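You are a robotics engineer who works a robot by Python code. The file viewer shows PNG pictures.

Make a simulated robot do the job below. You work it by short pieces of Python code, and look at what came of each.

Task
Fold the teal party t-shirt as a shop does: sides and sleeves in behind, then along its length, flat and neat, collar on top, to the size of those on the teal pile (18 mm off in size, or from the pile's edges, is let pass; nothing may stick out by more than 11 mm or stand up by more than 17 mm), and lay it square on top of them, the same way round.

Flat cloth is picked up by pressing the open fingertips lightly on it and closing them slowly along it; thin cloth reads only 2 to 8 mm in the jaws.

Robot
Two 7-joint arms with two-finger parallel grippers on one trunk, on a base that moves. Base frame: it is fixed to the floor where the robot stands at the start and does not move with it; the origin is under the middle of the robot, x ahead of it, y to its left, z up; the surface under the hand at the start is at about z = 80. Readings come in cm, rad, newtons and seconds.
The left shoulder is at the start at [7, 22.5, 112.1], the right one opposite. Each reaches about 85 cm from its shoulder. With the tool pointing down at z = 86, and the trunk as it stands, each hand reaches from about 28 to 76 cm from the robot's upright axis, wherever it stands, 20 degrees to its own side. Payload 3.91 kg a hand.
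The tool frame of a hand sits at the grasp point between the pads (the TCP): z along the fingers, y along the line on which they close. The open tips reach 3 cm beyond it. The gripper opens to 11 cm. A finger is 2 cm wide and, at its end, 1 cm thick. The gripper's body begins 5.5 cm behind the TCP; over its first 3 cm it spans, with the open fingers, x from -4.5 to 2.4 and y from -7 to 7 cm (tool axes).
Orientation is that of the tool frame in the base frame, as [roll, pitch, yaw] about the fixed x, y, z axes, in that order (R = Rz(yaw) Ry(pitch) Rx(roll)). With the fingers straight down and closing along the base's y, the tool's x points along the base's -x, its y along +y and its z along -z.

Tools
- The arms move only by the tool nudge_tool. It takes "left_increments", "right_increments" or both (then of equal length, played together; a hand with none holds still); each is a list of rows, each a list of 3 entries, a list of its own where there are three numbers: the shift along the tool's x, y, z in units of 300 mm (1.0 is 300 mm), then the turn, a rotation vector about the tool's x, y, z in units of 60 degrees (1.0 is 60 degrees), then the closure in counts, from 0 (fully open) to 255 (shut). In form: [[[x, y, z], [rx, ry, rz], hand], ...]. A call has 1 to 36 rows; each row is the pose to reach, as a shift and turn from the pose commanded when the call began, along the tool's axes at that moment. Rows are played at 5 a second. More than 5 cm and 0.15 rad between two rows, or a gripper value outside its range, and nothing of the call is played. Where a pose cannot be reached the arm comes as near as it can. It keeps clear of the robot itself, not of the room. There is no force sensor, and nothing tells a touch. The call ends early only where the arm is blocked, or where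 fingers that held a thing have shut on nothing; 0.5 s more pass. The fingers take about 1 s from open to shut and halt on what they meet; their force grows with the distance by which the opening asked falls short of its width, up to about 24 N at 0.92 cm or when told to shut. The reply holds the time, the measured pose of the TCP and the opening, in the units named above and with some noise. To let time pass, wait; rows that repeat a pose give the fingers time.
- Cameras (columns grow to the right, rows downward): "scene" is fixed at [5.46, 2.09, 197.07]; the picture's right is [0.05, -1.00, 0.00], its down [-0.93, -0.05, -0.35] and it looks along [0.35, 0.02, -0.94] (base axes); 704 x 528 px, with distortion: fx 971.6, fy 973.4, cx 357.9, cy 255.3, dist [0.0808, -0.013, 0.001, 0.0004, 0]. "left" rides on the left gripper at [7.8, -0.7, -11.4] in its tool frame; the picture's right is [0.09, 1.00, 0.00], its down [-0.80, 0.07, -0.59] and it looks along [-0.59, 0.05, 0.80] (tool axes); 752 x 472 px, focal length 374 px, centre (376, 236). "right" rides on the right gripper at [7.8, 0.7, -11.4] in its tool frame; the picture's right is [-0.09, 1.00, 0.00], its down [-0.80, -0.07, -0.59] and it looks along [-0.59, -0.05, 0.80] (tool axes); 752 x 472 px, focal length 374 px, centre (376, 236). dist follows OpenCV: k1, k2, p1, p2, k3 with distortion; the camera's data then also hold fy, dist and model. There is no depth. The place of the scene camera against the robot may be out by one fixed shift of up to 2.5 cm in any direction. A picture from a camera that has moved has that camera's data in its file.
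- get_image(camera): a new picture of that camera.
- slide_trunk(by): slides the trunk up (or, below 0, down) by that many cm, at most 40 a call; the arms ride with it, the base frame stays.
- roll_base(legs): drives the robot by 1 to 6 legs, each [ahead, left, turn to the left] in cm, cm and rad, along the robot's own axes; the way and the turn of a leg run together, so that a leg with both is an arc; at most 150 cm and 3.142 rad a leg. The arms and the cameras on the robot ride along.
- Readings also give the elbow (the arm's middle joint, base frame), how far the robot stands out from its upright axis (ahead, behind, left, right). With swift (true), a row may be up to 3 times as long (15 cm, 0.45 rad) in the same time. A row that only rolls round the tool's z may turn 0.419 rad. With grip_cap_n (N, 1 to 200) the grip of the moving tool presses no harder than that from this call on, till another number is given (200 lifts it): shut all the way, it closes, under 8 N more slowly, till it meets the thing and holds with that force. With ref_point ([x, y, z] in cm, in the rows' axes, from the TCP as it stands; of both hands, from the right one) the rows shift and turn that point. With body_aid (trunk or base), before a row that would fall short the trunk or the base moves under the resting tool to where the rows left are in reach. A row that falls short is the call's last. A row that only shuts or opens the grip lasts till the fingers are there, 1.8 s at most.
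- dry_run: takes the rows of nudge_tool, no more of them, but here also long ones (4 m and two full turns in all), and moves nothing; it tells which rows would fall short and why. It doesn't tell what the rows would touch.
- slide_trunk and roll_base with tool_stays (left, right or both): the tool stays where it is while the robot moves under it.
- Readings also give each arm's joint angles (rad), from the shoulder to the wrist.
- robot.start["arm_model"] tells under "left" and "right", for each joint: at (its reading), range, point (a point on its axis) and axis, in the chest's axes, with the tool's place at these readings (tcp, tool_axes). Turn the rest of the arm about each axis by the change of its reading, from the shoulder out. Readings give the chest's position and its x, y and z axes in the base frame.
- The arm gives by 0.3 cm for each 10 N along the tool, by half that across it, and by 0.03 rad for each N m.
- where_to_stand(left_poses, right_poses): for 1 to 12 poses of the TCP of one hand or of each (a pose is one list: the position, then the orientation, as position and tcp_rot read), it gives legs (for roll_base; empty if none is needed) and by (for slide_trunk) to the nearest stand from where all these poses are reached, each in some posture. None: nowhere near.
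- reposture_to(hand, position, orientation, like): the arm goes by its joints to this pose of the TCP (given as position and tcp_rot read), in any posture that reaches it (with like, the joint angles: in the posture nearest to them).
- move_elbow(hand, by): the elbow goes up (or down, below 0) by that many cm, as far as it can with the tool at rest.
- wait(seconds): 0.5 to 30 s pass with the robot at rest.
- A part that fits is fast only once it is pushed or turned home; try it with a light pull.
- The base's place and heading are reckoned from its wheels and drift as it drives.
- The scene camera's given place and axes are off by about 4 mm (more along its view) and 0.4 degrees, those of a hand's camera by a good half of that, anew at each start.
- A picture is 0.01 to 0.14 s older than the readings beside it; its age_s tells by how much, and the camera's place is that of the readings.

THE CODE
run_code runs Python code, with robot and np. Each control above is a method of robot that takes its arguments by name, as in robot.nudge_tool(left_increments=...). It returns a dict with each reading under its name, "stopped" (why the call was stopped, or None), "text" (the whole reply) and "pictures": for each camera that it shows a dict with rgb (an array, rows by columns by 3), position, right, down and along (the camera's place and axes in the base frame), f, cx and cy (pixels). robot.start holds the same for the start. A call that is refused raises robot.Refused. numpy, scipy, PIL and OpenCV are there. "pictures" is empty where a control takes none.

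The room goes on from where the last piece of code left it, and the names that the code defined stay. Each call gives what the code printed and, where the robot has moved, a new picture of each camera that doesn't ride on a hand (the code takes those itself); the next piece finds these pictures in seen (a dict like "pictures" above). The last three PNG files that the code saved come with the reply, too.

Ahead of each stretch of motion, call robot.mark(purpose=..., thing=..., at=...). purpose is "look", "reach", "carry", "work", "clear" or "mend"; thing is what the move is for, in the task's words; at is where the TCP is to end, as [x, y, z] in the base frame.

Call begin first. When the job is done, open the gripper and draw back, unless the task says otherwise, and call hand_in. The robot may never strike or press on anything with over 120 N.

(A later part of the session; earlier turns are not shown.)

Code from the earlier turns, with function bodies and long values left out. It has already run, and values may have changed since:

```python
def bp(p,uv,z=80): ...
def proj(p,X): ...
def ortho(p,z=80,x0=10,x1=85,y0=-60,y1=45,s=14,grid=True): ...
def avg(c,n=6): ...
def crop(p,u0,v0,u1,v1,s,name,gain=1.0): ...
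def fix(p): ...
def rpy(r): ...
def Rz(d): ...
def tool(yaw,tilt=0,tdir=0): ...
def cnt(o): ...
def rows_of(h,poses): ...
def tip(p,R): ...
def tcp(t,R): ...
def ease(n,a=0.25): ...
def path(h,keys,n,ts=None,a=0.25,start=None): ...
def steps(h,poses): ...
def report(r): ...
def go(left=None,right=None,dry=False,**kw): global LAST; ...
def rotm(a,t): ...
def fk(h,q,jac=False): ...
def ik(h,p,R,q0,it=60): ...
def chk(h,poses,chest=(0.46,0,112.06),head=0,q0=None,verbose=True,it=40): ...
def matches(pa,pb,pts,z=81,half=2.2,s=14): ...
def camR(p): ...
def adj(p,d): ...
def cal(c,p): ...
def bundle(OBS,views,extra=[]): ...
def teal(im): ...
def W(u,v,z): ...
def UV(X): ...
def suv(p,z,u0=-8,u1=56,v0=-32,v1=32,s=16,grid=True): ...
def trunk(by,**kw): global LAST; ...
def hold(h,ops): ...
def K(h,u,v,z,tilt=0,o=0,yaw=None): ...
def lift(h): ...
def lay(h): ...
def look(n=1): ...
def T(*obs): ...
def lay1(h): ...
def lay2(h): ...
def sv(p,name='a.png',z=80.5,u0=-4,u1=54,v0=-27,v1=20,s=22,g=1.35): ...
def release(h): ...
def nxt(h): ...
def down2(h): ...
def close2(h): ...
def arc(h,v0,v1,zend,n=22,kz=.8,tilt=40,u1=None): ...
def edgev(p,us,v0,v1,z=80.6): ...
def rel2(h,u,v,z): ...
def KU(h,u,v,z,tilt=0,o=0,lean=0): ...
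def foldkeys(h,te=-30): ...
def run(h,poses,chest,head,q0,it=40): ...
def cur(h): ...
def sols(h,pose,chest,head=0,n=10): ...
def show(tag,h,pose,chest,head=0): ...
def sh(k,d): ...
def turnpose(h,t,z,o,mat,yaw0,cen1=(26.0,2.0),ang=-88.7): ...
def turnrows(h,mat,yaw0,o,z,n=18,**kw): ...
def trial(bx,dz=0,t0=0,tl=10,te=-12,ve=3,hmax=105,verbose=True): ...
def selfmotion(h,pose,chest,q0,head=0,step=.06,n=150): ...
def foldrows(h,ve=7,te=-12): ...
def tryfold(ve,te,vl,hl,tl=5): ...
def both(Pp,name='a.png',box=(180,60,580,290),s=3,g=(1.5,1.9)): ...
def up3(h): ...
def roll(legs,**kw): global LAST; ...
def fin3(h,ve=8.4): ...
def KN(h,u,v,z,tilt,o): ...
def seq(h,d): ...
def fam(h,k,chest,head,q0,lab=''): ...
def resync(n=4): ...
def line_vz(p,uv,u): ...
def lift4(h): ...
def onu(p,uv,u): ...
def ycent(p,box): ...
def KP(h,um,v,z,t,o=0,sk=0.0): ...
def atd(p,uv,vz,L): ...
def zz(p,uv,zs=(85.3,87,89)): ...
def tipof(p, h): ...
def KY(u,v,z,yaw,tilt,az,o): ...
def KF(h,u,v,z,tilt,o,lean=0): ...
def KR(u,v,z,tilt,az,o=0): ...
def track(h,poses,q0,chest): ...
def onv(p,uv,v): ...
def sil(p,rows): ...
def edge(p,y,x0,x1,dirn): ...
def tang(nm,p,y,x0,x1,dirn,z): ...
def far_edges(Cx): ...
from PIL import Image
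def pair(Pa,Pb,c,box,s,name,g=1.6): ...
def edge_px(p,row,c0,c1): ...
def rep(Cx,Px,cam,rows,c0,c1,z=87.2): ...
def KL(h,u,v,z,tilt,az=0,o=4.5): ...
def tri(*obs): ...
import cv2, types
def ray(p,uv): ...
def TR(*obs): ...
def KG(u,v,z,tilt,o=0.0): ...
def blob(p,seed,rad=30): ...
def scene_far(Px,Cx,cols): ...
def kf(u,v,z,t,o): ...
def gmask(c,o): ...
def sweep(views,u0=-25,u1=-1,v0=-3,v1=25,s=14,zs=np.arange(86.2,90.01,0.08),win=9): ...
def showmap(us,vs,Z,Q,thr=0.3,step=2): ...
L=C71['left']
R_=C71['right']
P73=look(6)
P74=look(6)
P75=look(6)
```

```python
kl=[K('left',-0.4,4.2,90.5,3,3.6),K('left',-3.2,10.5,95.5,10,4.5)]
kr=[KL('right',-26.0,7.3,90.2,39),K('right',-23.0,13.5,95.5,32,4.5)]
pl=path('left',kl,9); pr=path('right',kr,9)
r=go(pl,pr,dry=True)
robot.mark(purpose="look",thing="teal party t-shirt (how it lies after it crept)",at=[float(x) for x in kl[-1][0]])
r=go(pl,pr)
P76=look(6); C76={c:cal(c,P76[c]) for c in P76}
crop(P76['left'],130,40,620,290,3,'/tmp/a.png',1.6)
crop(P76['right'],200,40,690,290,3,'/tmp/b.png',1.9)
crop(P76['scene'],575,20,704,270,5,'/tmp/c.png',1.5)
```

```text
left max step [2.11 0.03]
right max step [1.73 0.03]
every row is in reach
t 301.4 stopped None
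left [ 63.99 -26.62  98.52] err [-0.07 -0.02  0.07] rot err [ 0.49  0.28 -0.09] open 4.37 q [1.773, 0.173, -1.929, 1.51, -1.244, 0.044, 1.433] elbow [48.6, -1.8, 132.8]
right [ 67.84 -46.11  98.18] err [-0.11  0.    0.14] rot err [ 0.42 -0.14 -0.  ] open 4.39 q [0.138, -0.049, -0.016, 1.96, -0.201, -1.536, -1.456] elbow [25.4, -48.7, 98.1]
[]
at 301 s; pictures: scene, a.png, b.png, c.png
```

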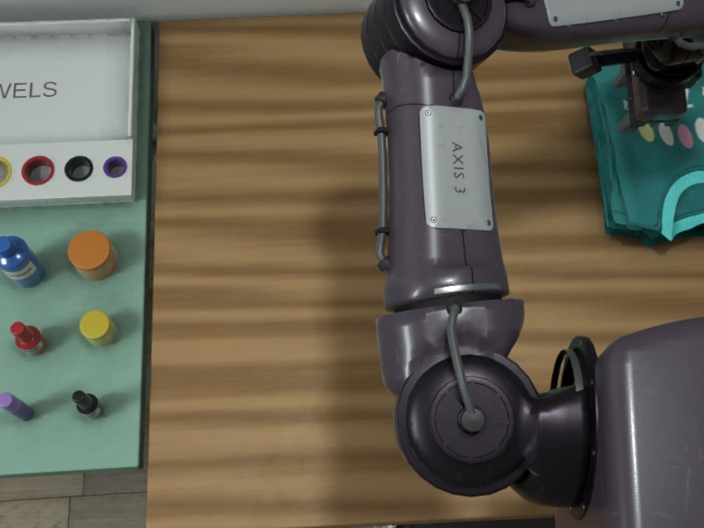

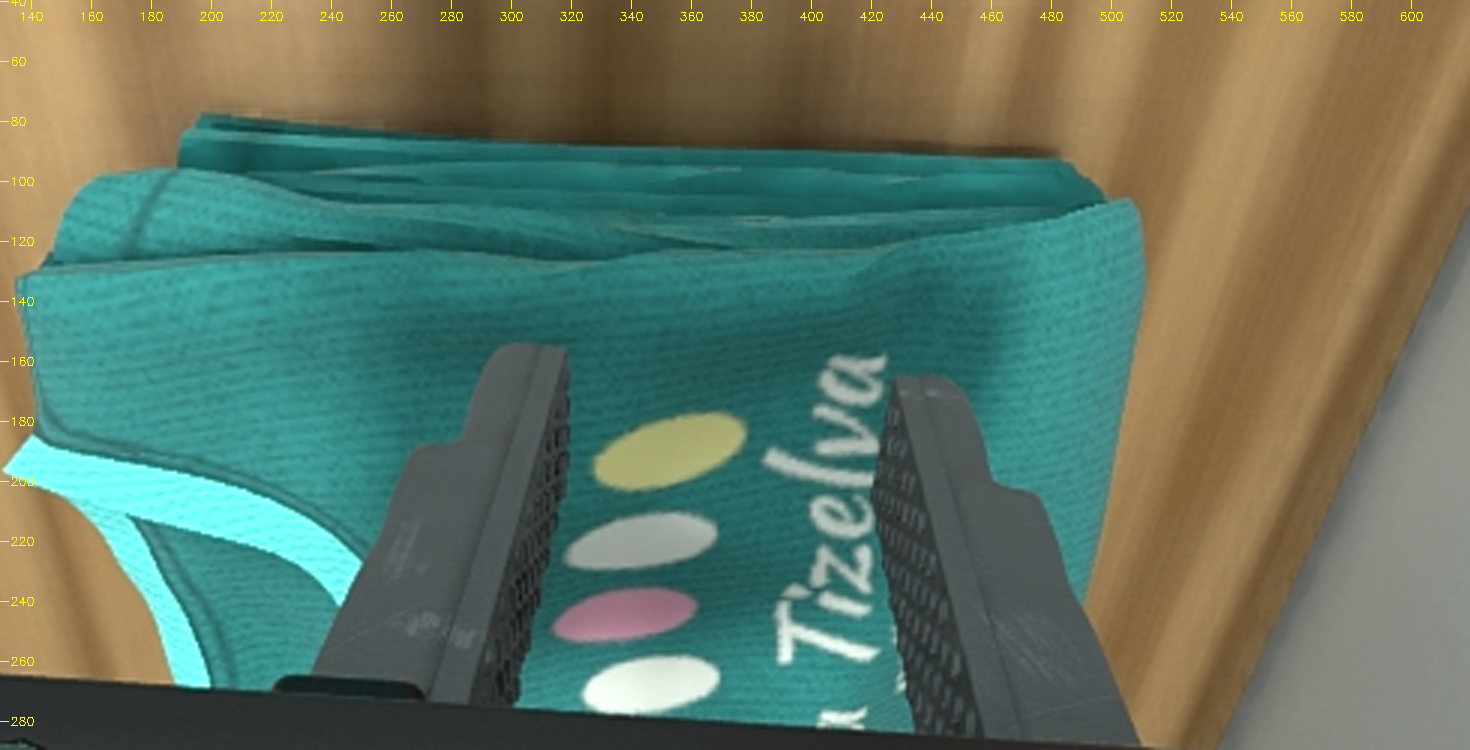

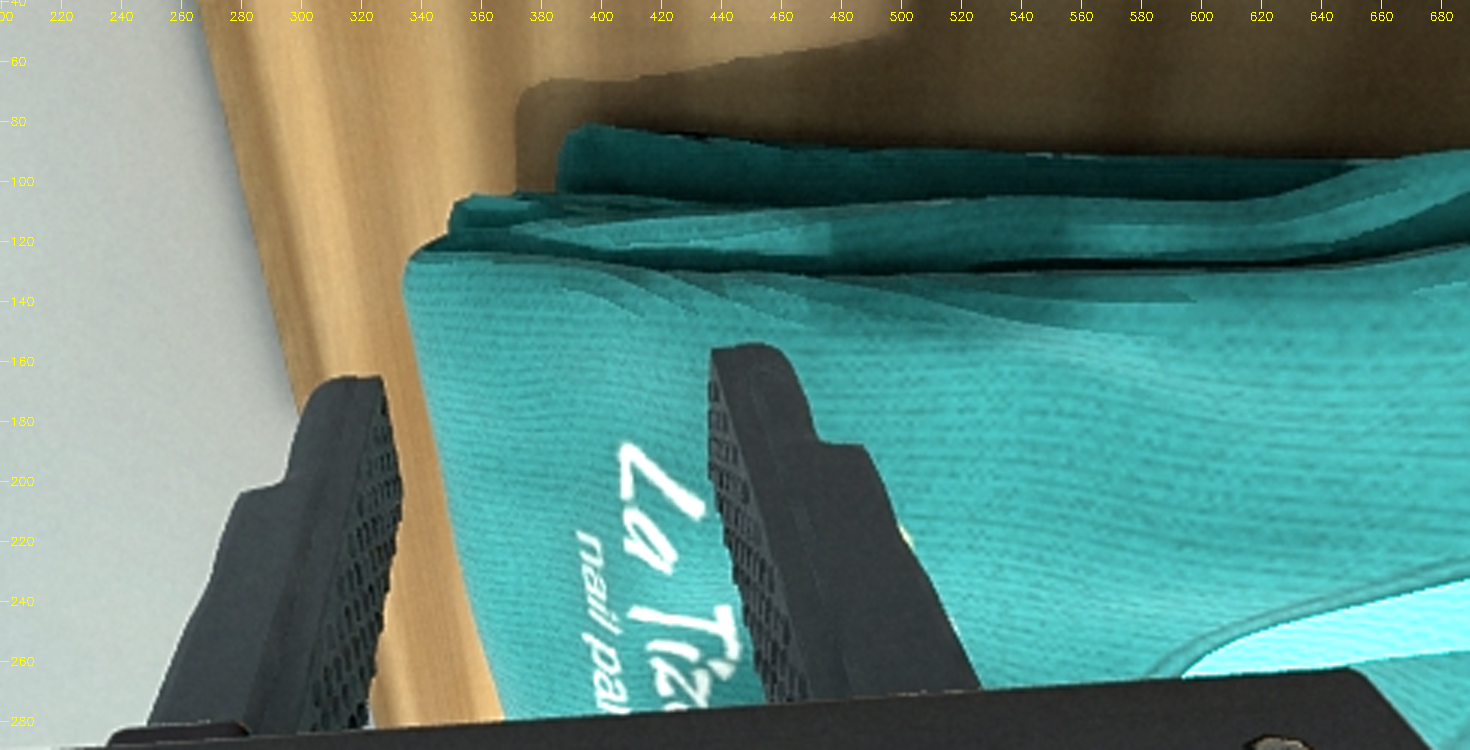

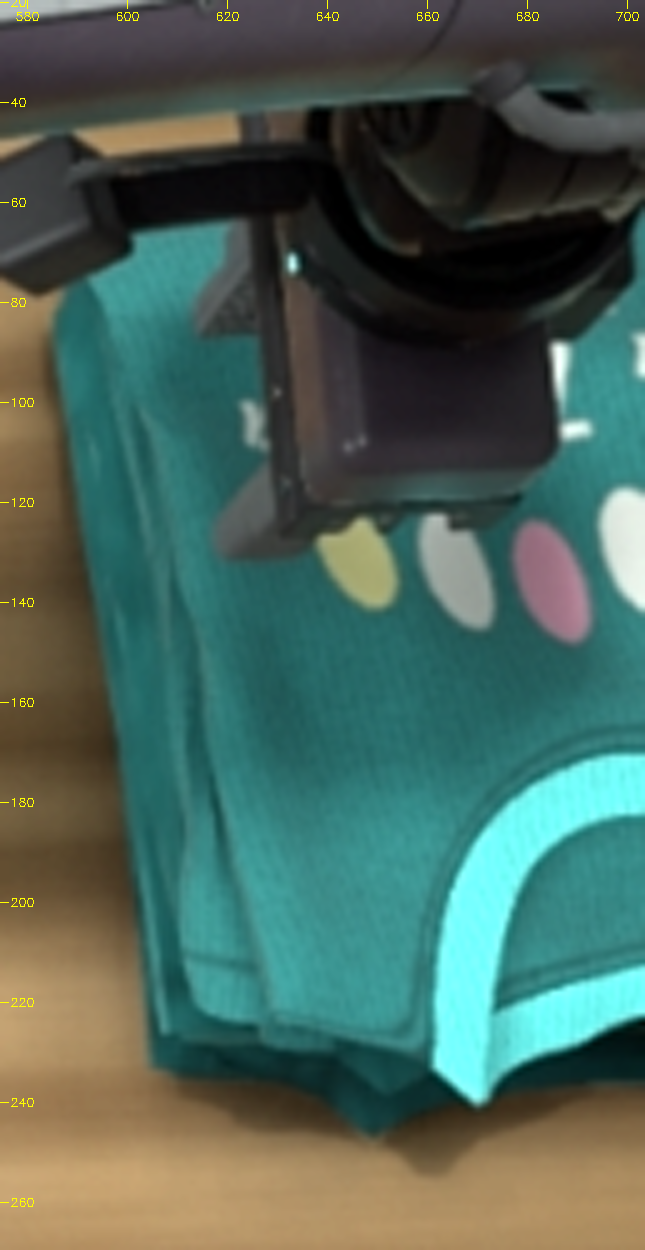

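```python
def ortho(Cx,cam,z,u0=-28,u1=2,v0=-6,v1=27,s=28,g=1.6):
    a=np.clip(suv(Cx[cam],z,u0,u1,v0,v1,s,False).astype(float)*g,0,255).astype(np.uint8).copy()
    def px(u,v): return (int(round((u1-u)*s)),int(round((v1-v)*s)))
    cv2.rectangle(a,px(-3.07,23.1),px(-23.27,-1.3),(255,255,0),1)
    cv2.rectangle(a,px(-3.07+1.8,23.1+1.8),px(-23.27-1.8,-1.3-1.8),(255,80,80),1)
    return a
Image.fromarray(np.hstack([ortho(C76,'left',87.3),ortho(C76,'right',87.3,g=1.9)])).save('/tmp/a.png')
L=C76['left'];R_=C76['right']
print('L lower',[zz(L,uv,(86.6,))[0].tolist()[:2] for uv in [(150,112),(162,98),(190,96),(240,107),(300,109),(380,112),(440,109),(490,108)]])
print('L upper',[zz(L,uv,(87.5,))[0].tolist()[:2] for uv in [(135,131),(200,125),(270,123),(320,127),(400,123),(450,117),(506,106),(511,130),(503,180),(492,238)]])
print('L tip',zz(L,(131,196),(86.5,87,87.5)))
print('R lower',[zz(R_,uv,(86.5,))[0].tolist()[:2] for uv in [(690,90),(660,97),(620,106),(540,105),(480,107),(420,111),(370,115)]])
print('R upper',[zz(R_,uv,(87.5,))[0].tolist()[:2] for uv in [(690,120),(640,129),(560,130),(480,131),(400,127),(337,125),(334,140),(346,200),(366,278)]])
Image.fromarray(np.vstack([np.clip(P76[c]['rgb']*1.5,0,255).astype(np.uint8) for c in ('left','right')])).save('/tmp/b.png')
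```

```text
Traceback (most recent call last):
  File "code197", line 8, in <module>
    Image.fromarray(np.hstack([ortho(C76,'left',87.3),ortho(C76,'right',87.3,g=1.9)])).save('/tmp/a.png')
                               ~~~~~^^^^^^^^^^^^^^^^^
  File "code197", line 3, in ortho
    a=np.clip(suv(Cx[cam],z,u0,u1,v0,v1,s,False).astype(float)*g,0,255).astype(np.uint8).copy()
              ~~~^^^^^^^^^^^^^^^^^^^^^^^^^^^^^^^
  File "code11", line 45, in suv
    return ortho(q,z,v0,v1,u0,u1,s,grid)
  File "code197", line 3, in ortho
    a=np.clip(suv(Cx[cam],z,u0,u1,v0,v1,s,False).astype(float)*g,0,255).astype(np.uint8).copy()
                  ~~^^^^^
KeyError: 87.3
at 301 s; pictures: none, as the robot has not moved
```

```python
def topview(p,z,u0=-28,u1=2,v0=-6,v1=27,s=28,g=1.6,box=True):
    us=u1-(np.arange(int((u1-u0)*s))+0.5)/s; vs=v1-(np.arange(int((v1-v0)*s))+0.5)/s; U_,V_=np.meshgrid(us,vs)
    O=np.array(W(0,0,0)); eu=np.array(W(1,0,0))-O; ev=np.array(W(0,1,0))-O
    X=O+U_[...,None]*eu+V_[...,None]*ev; X[...,2]=z
    D=X-p['position']; a=D@p['along']; x=(D@p['right'])/a; y=(D@p['down'])/a
    if 'dist' in p:
        k1,k2,p1,p2,k3=p['dist']; r2=x*x+y*y; f_=1+k1*r2+k2*r2*r2
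        x,y=x*f_+2*p1*x*y+p2*(r2+2*x*x),y*f_+p1*(r2+2*y*y)+2*p2*x*y
    im=cv2.remap(p['rgb'].astype(np.float32),(p['cx']+p['f']*x).astype(np.float32),(p['cy']+p.get('fy',p['f'])*y).astype(np.float32),cv2.INTER_CUBIC)
    im=np.clip(im*g,0,255).astype(np.uint8).copy()
    def px(u,v): return (int(round((u1-u)*s)),int(round((v1-v)*s)))
    if box:
        cv2.rectangle(im,px(-3.07,23.1),px(-23.27,-1.3),(255,255,0),1)
        cv2.rectangle(im,px(-3.07+1.8,23.1+1.8),px(-23.27-1.8,-1.3-1.8),(255,80,80),1)
    return im
Image.fromarray(np.hstack([topview(C76['left'],87.3),topview(C76['right'],87.3,g=1.9)])).save('/tmp/a.png')
L=C76['left'];R_=C76['right']
print('L lower',[zz(L,uv,(86.6,))[0].tolist()[:2] for uv in [(150,112),(162,98),(190,96),(240,107),(300,109),(380,112),(440,109),(490,108)]])
print('L upper',[zz(L,uv,(87.5,))[0].tolist()[:2] for uv in [(135,131),(200,125),(270,123),(320,127),(400,123),(450,117),(506,106),(511,130),(503,180),(492,238)]])
print('L tip',zz(L,(131,196),(86.5,87,87.5)))
print('R lower',[zz(R_,uv,(86.5,))[0].tolist()[:2] for uv in [(690,90),(660,97),(620,106),(540,105),(480,107),(420,111),(370,115)]])
print('R upper',[zz(R_,uv,(87.5,))[0].tolist()[:2] for uv in [(690,120),(640,129),(560,130),(480,131),(400,127),(337,125),(334,140),(346,200),(366,278)]])
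Image.fromarray(np.vstack([np.clip(P76[c]['rgb']*1.5,0,255).astype(np.uint8) for c in ('left','right')])).save('/tmp/b.png')
```

```text
L lower [[-3.4, -0.9], [-2.6, -0.0], [-2.5, 1.4], [-3.0, 4.0], [-3.0, 7.5], [-3.1, 12.4], [-2.8, 16.3], [-2.6, 19.8]]
L upper [[-4.2, -1.6], [-3.8, 1.9], [-3.6, 5.7], [-3.8, 8.6], [-3.4, 13.5], [-3.0, 16.7], [-2.2, 20.3], [-3.7, 21.2], [-7.4, 21.8], [-12.7, 22.4]]
L tip [array([-8.9, -3.3, 86.5]), array([-8.6, -3.1, 87. ]), array([-8.4, -2.9, 87.5])]
R lower [[-24.7, 3.3], [-24.3, 4.3], [-23.8, 5.7], [-23.5, 9.3], [-23.1, 12.5], [-22.5, 16.4], [-21.8, 20.2]]
R upper [[-23.8, 3.0], [-23.2, 4.7], [-22.7, 8.0], [-22.1, 12.1], [-21.7, 17.3], [-21.2, 22.5], [-20.0, 23.0], [-14.9, 22.8], [-6.5, 22.0]]
at 301 s; pictures: a.png, b.png
```

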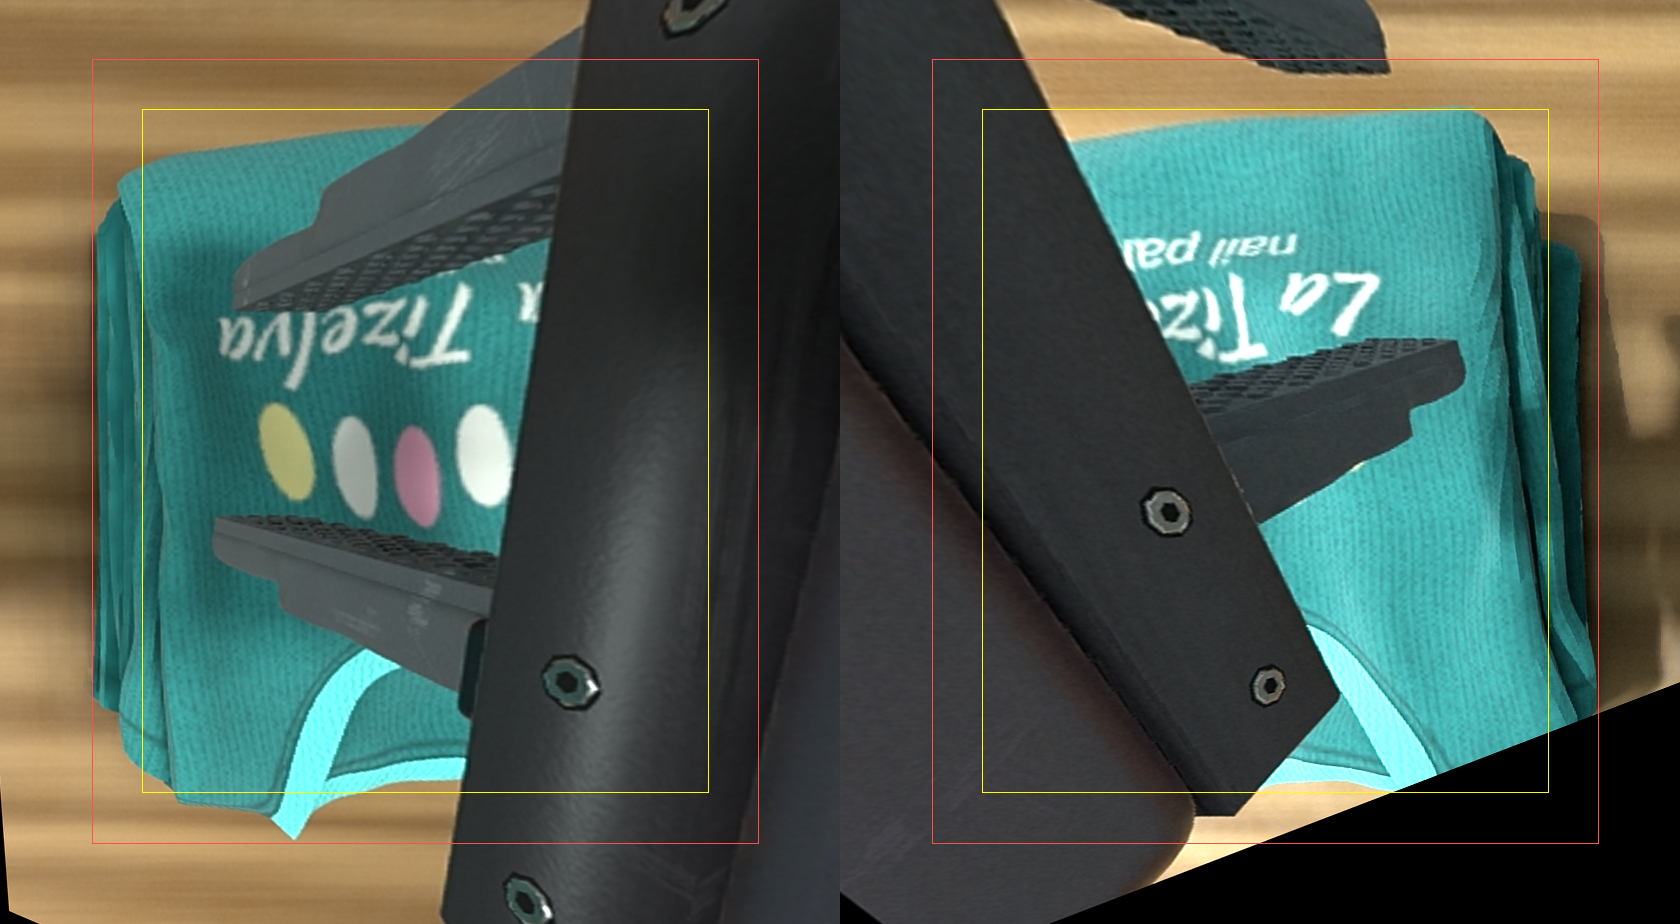

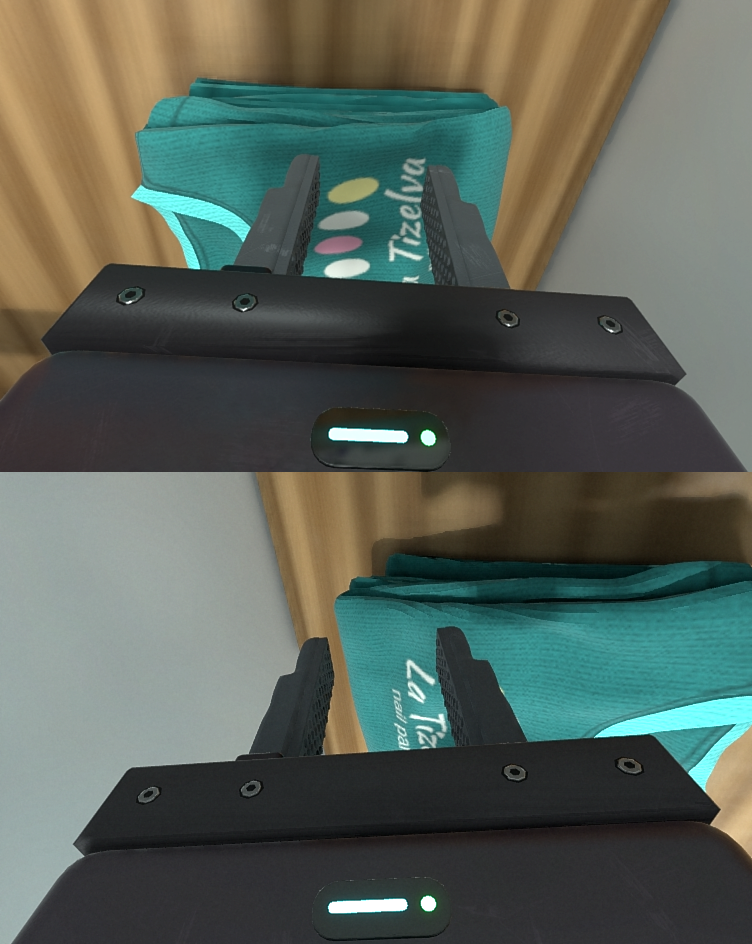

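```python
kl=[KL('left',-4.7,17.6,90.3,22),KL('left',-4.9,18.7,86.88,23)]
kr=[KL('right',-19.9,19.0,90.3,25),KL('right',-19.6,19.9,86.72,24)]
pl=path('left',kl,10); pr=path('right',kr,10)
r=go(pl,pr,dry=True)
robot.mark(purpose="mend",thing="teal party t-shirt (turn it square on the pile again)",at=[float(x) for x in KL('left',-6.2,20.8,86.88,23)[0]])
r=go(pl,pr)
P77=look(6); C77={c:cal(c,P77[c]) for c in P77}
```

```text
left max step [2.09 0.04]
right max step [2.07 0.02]
every row is in reach
t 303.8 stopped None
left [ 74.64 -27.19  91.07] err [-0.08  0.06  0.16] rot err [0.38 0.26 0.08] open 4.34 q [1.609, -0.002, -2.094, 1.086, -0.991, -0.112, 1.248] elbow [49.2, -7.0, 127.5]
right [ 77.24 -41.65  91.1 ] err [-0.06  0.11  0.32] rot err [ 0.29 -0.07 -0.  ] open 4.37 q [0.464, -0.026, -0.152, 1.367, -0.15, -1.405, -1.356] elbow [34.5, -49.1, 101.4]
[]
at 304 s; pictures: scene, s.png, h.png
```

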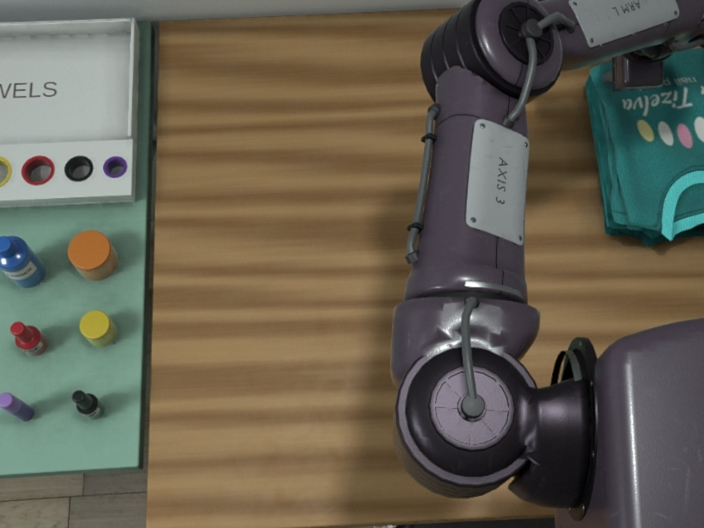

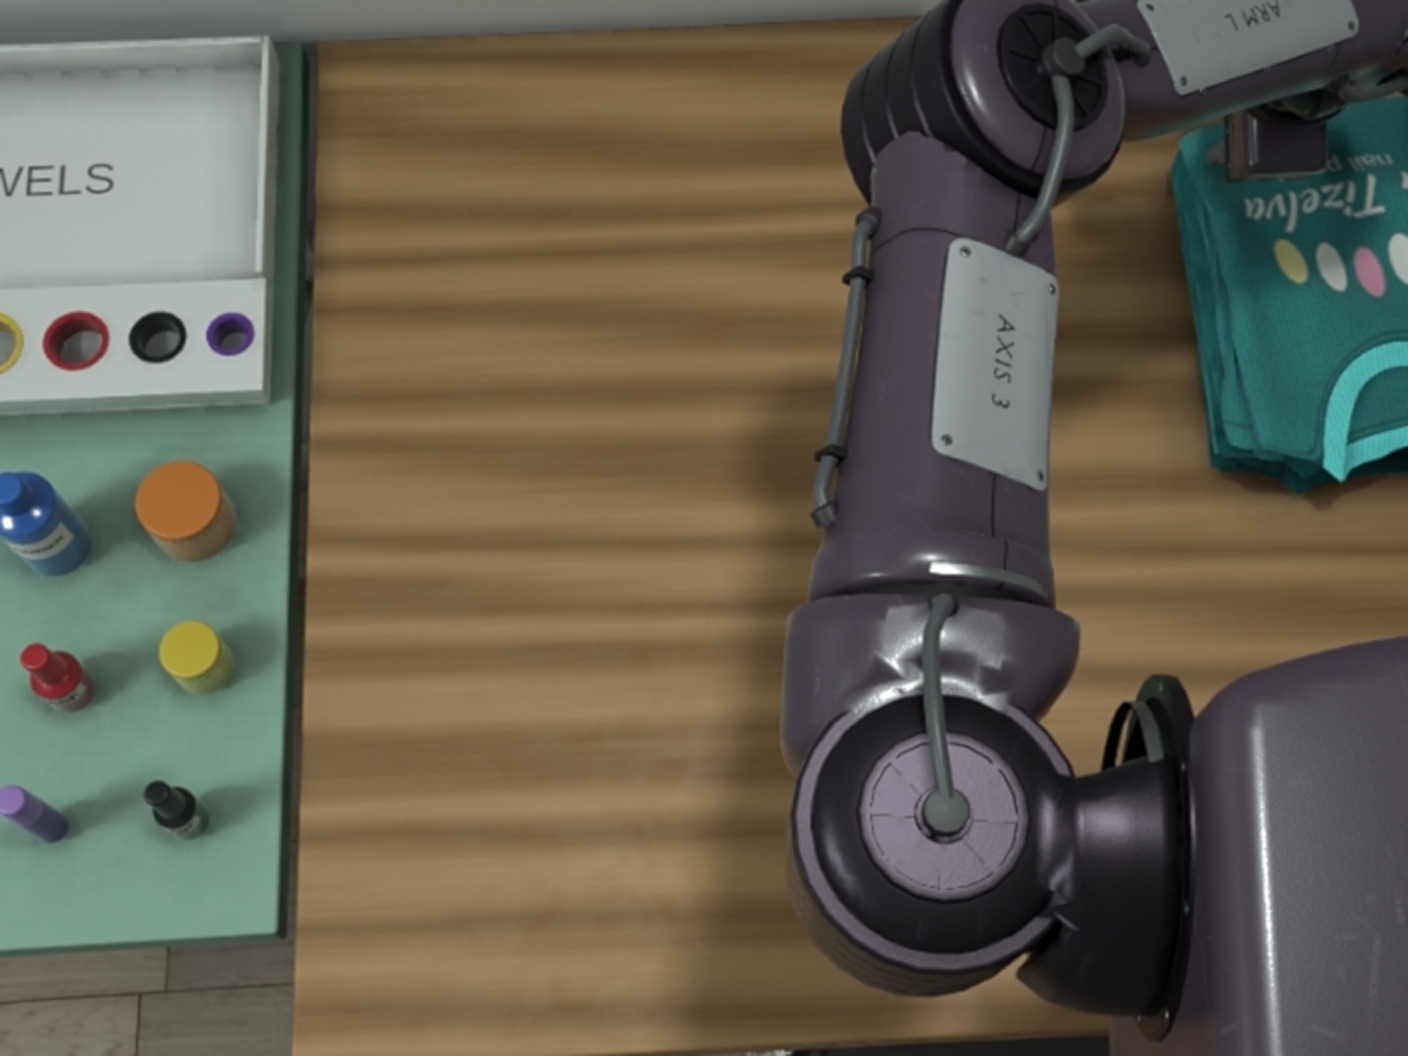

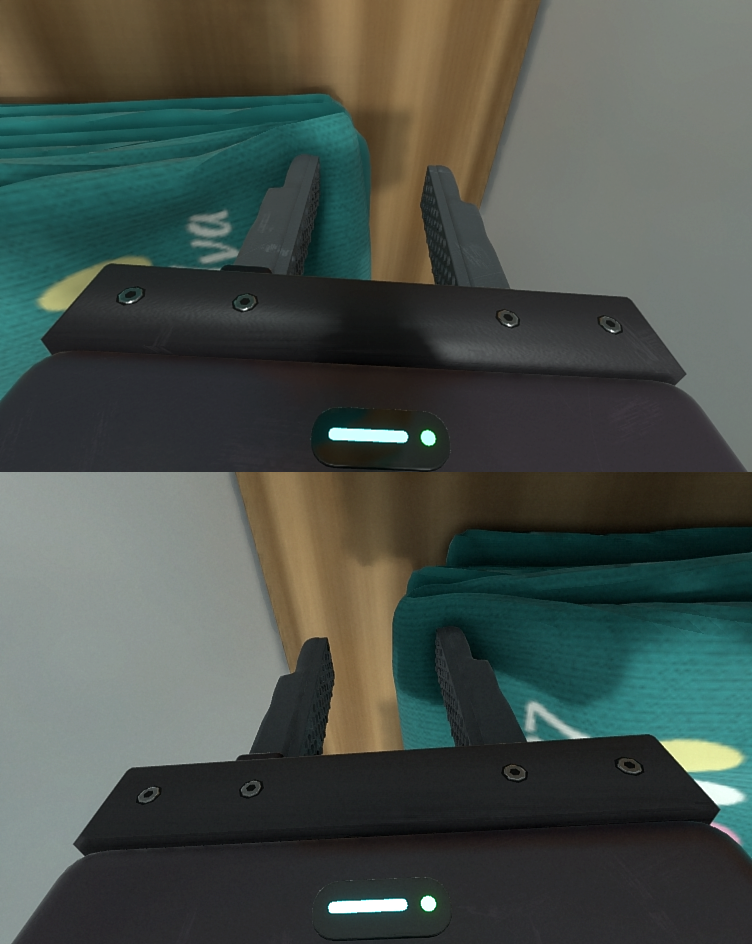

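```python
r=go(path('left',[KL('left',-6.05,20.45,86.84,23)],9),path('right',[KL('right',-20.95,20.25,86.68,24)],9))
P78=look(6); C78={c:cal(c,P78[c]) for c in P78}
crop(P77['scene'],575,50,704,260,5,'/tmp/t1.png',1.6); crop(P78['scene'],575,50,704,260,5,'/tmp/t2.png',1.6)
Image.fromarray(np.hstack([np.array(Image.open(f).convert('RGB')) for f in ('/tmp/t1.png','/tmp/t2.png')])).save('/tmp/a.png')
Image.fromarray(np.vstack([np.clip(P78[c]['rgb']*1.5,0,255).astype(np.uint8) for c in ('left','right')])).save('/tmp/b.png')
Image.fromarray(np.hstack([topview(C78['left'],87.0),topview(C78['right'],87.0,g=1.9)])).save('/tmp/c.png')
```

```text
t 306.1 stopped None
left [ 76.49 -28.17  90.99] err [-0.08  0.05  0.12] rot err [ 0.36  0.43 -0.03] open 4.37 q [1.581, -0.075, -2.101, 0.934, -0.99, -0.058, 1.19] elbow [49.0, -9.1, 126.6]
right [ 77.7  -42.96  91.05] err [-0.09  0.11  0.31] rot err [ 0.4   0.06 -0.12] open 4.37 q [0.475, -0.023, -0.112, 1.353, -0.169, -1.401, -1.374] elbow [34.7, -49.3, 101.6]
[]
at 306 s; pictures: scene, a.png, b.png, c.png
```

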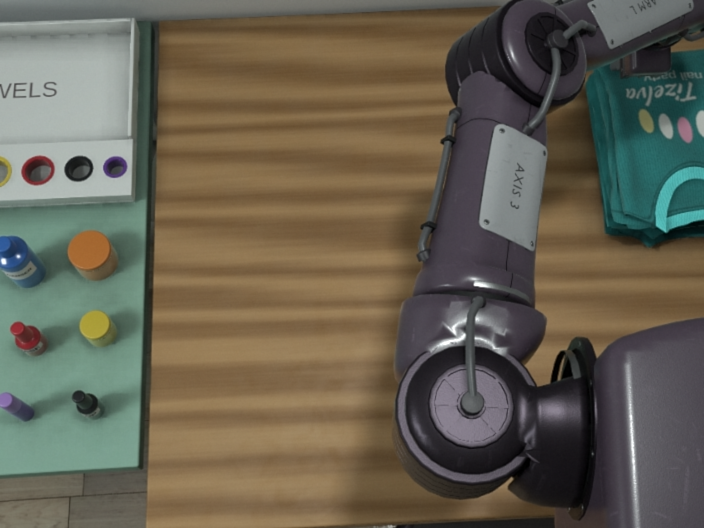

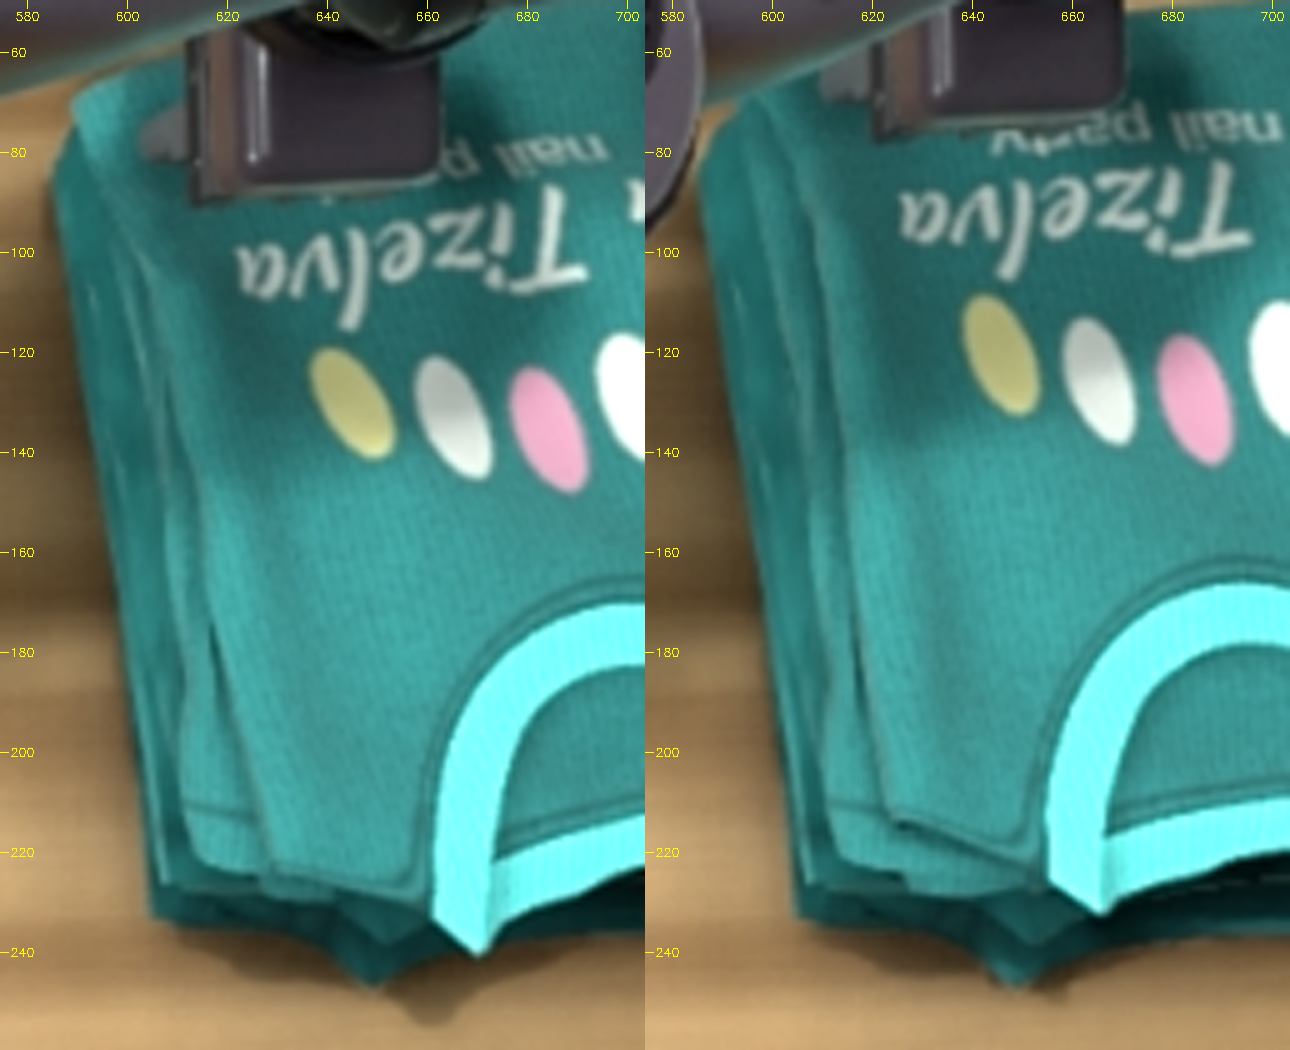

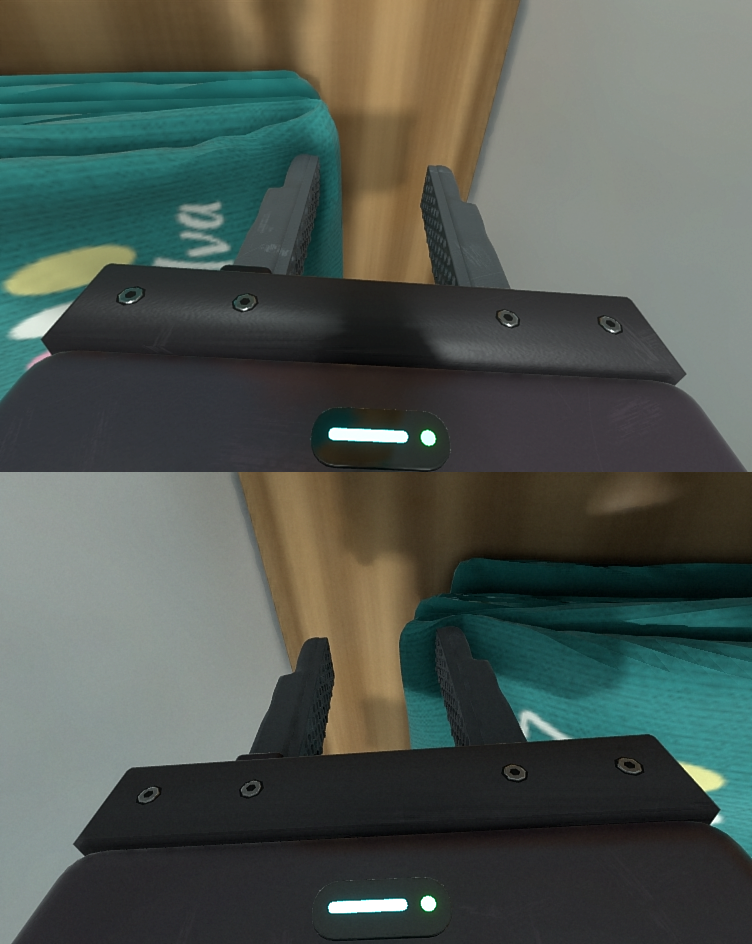

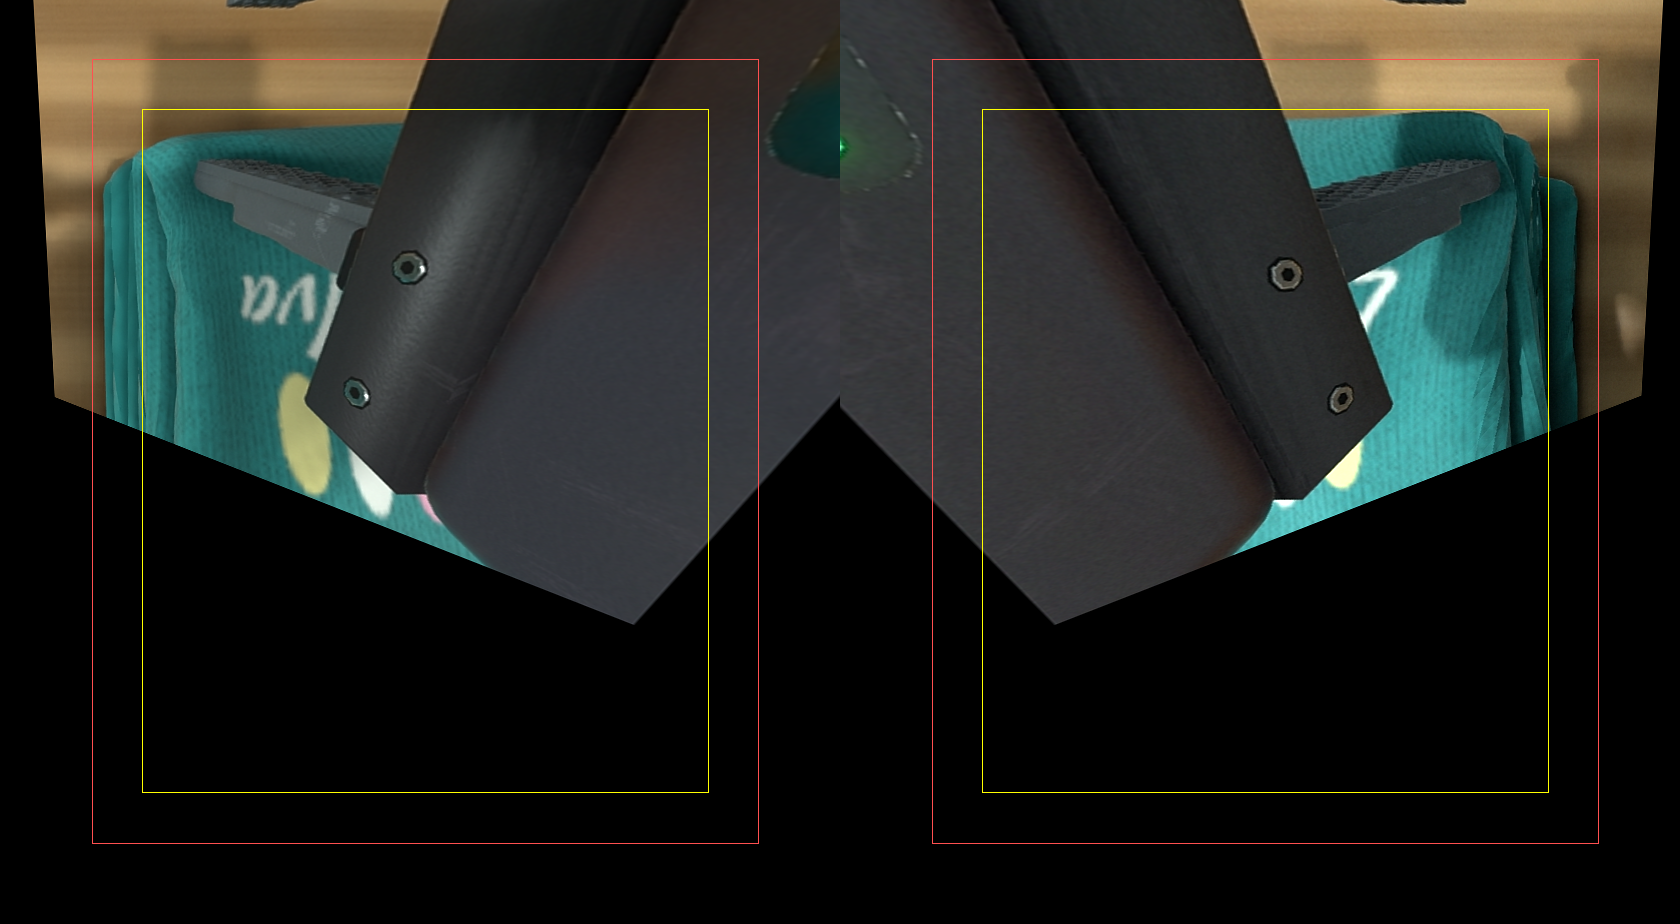

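```python
kl=[KL('left',-5.9,20.2,89.6,23),KL('left',-3.4,16.8,90.0,23),KL('left',-2.8,15.5,88.5,23)]
kr=[KL('right',-20.95,20.0,89.8,25),KL('right',-22.5,11,91.0,33),KL('right',-23.5,4.0,90.0,40)]
pl=path('left',kl,11); pr=path('right',kr,11)
r=go(pl,pr,dry=True)
robot.mark(purpose="mend",thing="teal party t-shirt (pull the lower half's left side forward)",at=[float(x) for x in KL('left',-3.3,17.0,86.4,23)[0]])
r=go(pl,pr)
P79=look(6); C79={c:cal(c,P79[c]) for c in P79}
crop(P79['left'],40,70,500,290,3,'/tmp/a.png',1.8)
crop(P79['right'],200,60,680,290,3,'/tmp/b.png',1.9)
Image.fromarray(np.hstack([topview(C79['left'],86.8),topview(C79['right'],86.8,g=1.9)])).save('/tmp/c.png')
```

```text
left max step [1.31 0.  ]
right max step [2.97 0.04]
every row is in reach
t 308.8 stopped None
left [ 71.33 -25.45  92.52] err [ 0.01  0.02 -0.01] rot err [0.26 0.25 0.08] open 4.37 q [1.672, 0.112, -2.073, 1.326, -1.026, -0.178, 1.337] elbow [49.09, -3.5, 129.4]
right [ 60.62 -47.28  94.55] err [-0.07  0.06  0.16] rot err [ 0.24 -0.06 -0.  ] open 4.39 q [-0.244, -0.003, -0.014, 2.196, -0.159, -1.244, -1.489] elbow [14.0, -50.1, 97.8]
[]
at 309 s; pictures: scene, a.png, b.png, c.png
```

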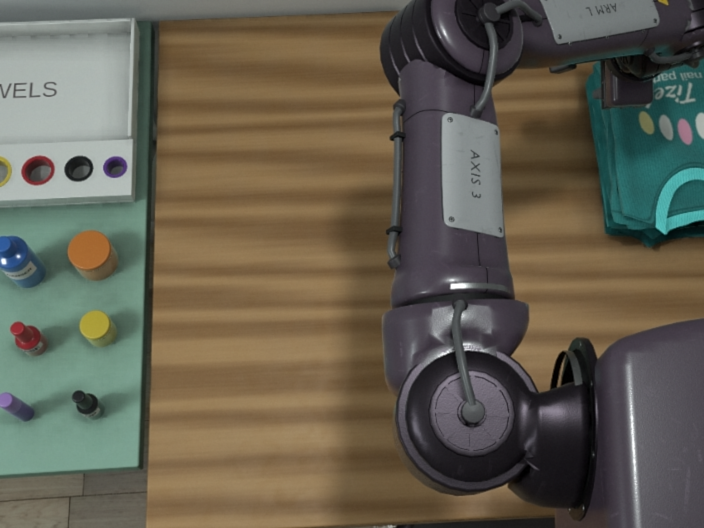

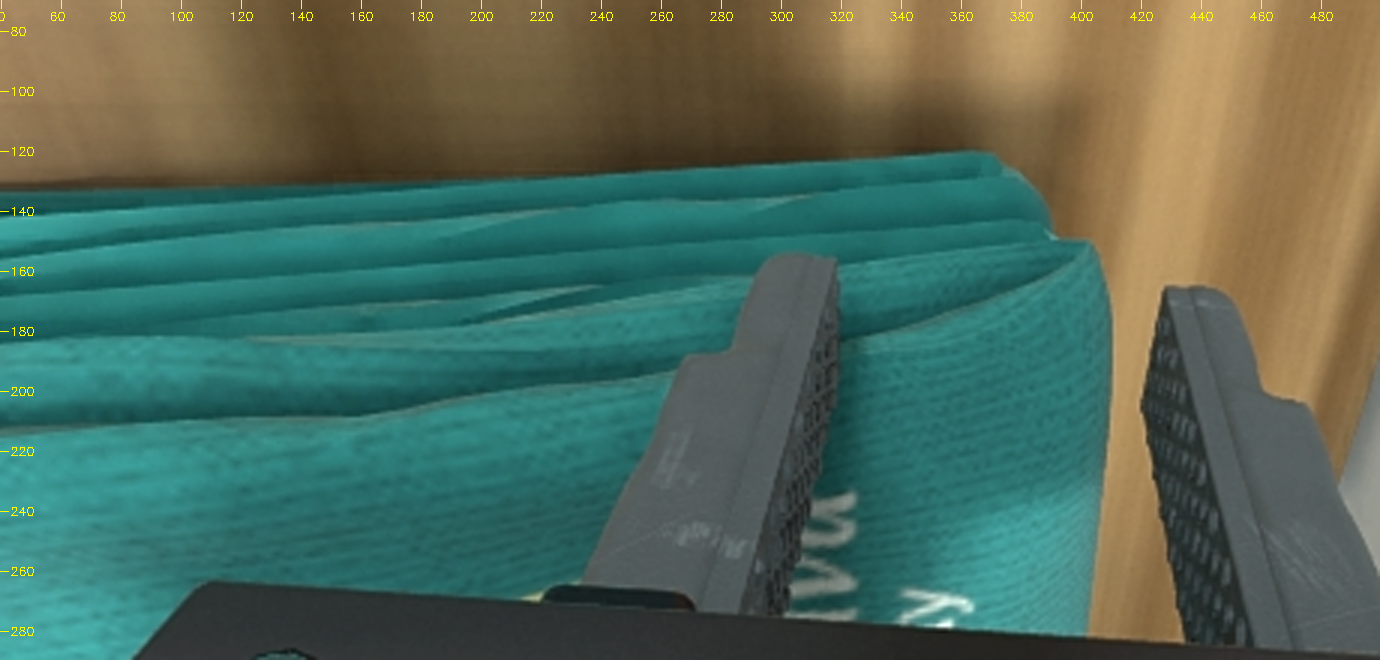

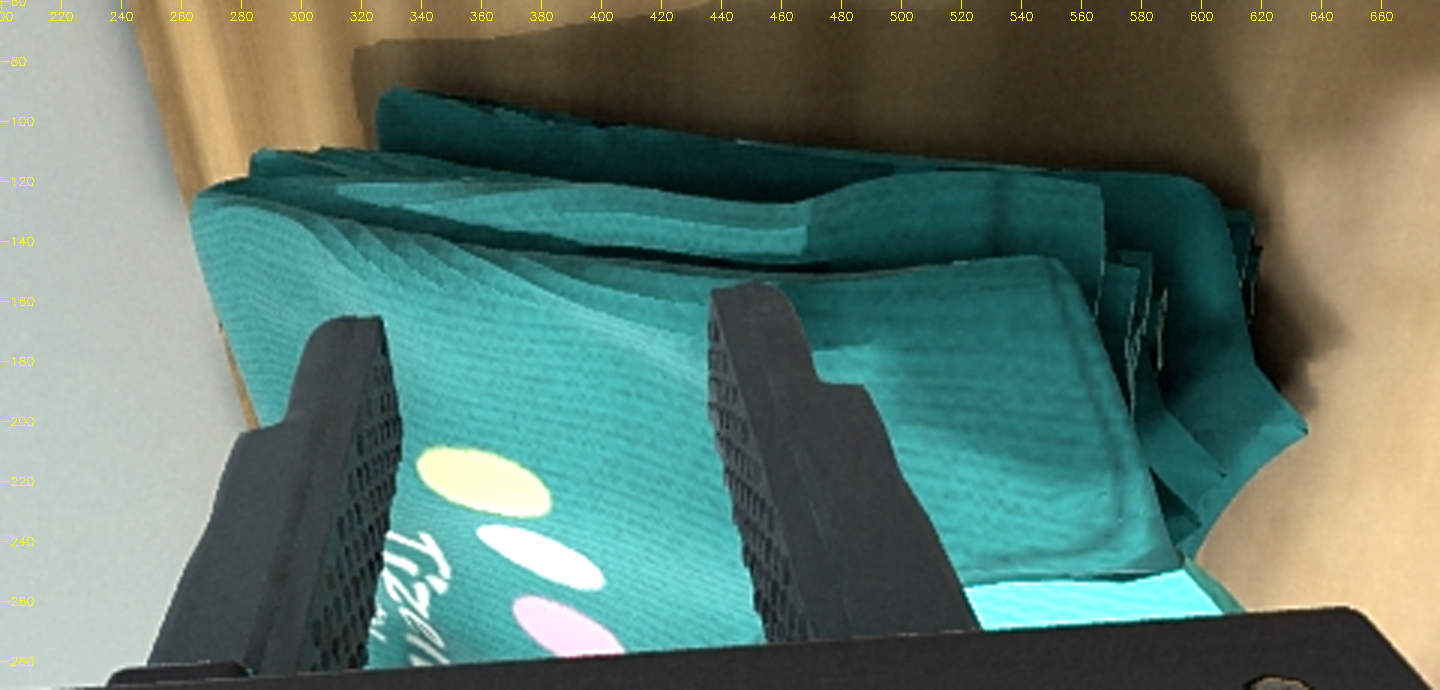

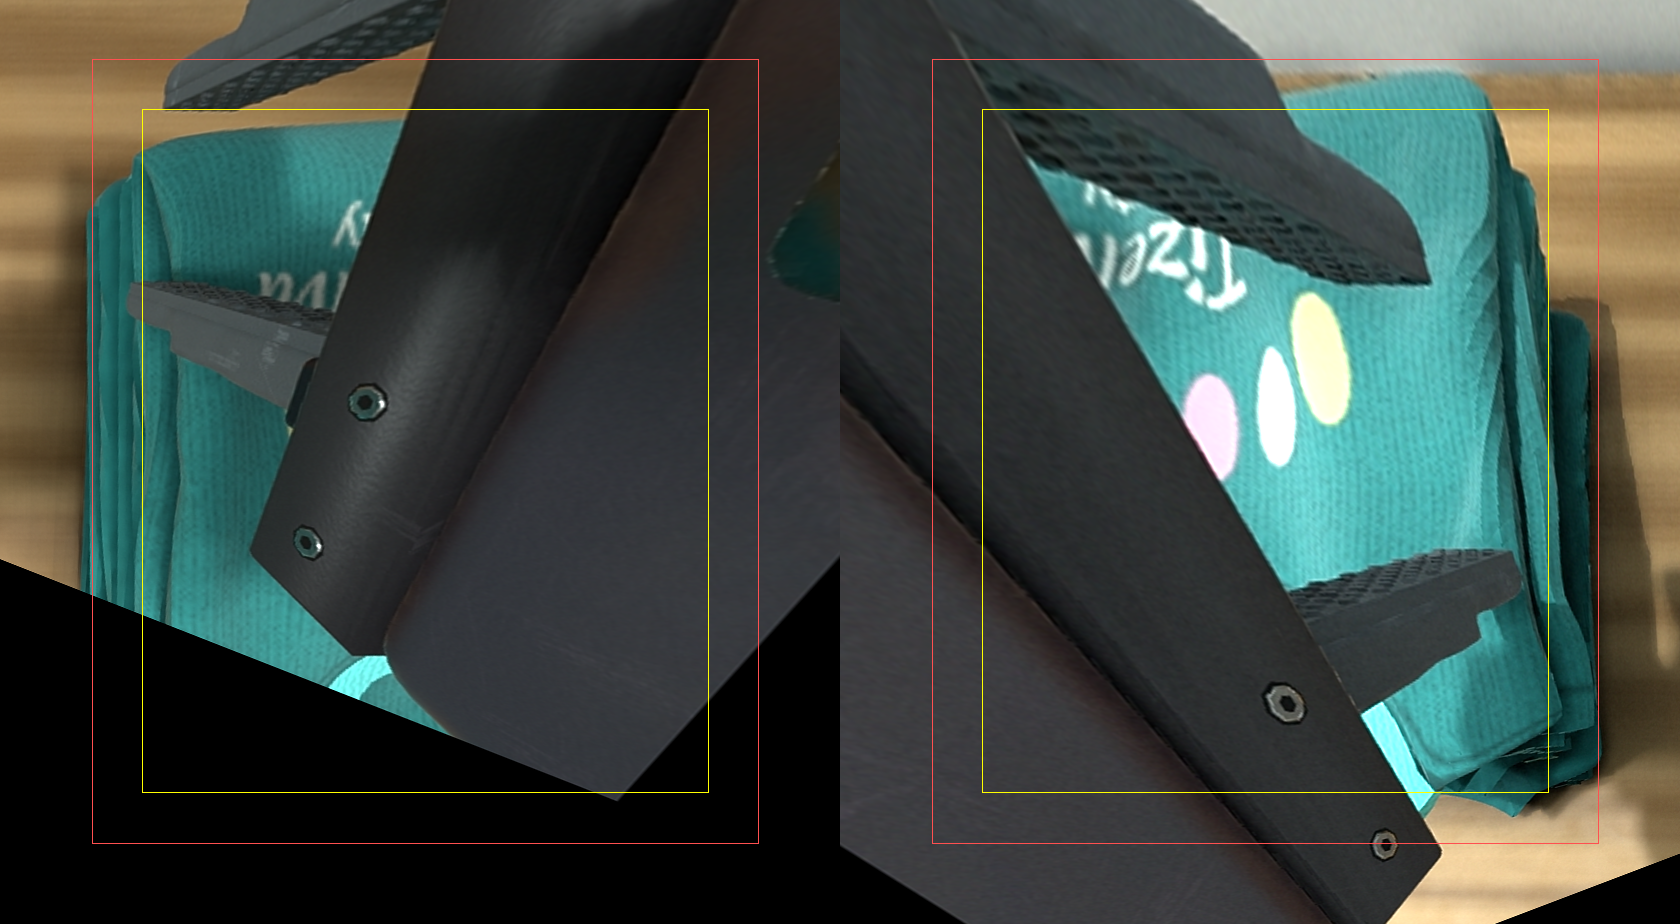

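```python
r=go(path('left',[KL('left',-2.95,15.4,86.38,23)],5),None)
P80=look(6); C80={c:cal(c,P80[c]) for c in P80}
crop(P80['left'],160,90,460,290,4,'/tmp/a.png',1.9)
```

```text
t 310.1 stopped None
left [ 71.22 -25.59  90.49] err [-0.02  0.04  0.08] rot err [0.38 0.26 0.08] open 4.34 q [1.641, 0.089, -2.114, 1.295, -0.983, -0.187, 1.34] elbow [49.2, -4.2, 128.5]
right [ 60.6  -47.29  94.56] err [-0.09  0.05  0.17] rot err [ 0.24 -0.06 -0.  ] open 4.39 q [-0.246, -0.002, -0.016, 2.192, -0.157, -1.243, -1.487] elbow [13.9, -50.1, 97.9]
[]
at 310 s; pictures: scene, s.png, h.png, a.png
```

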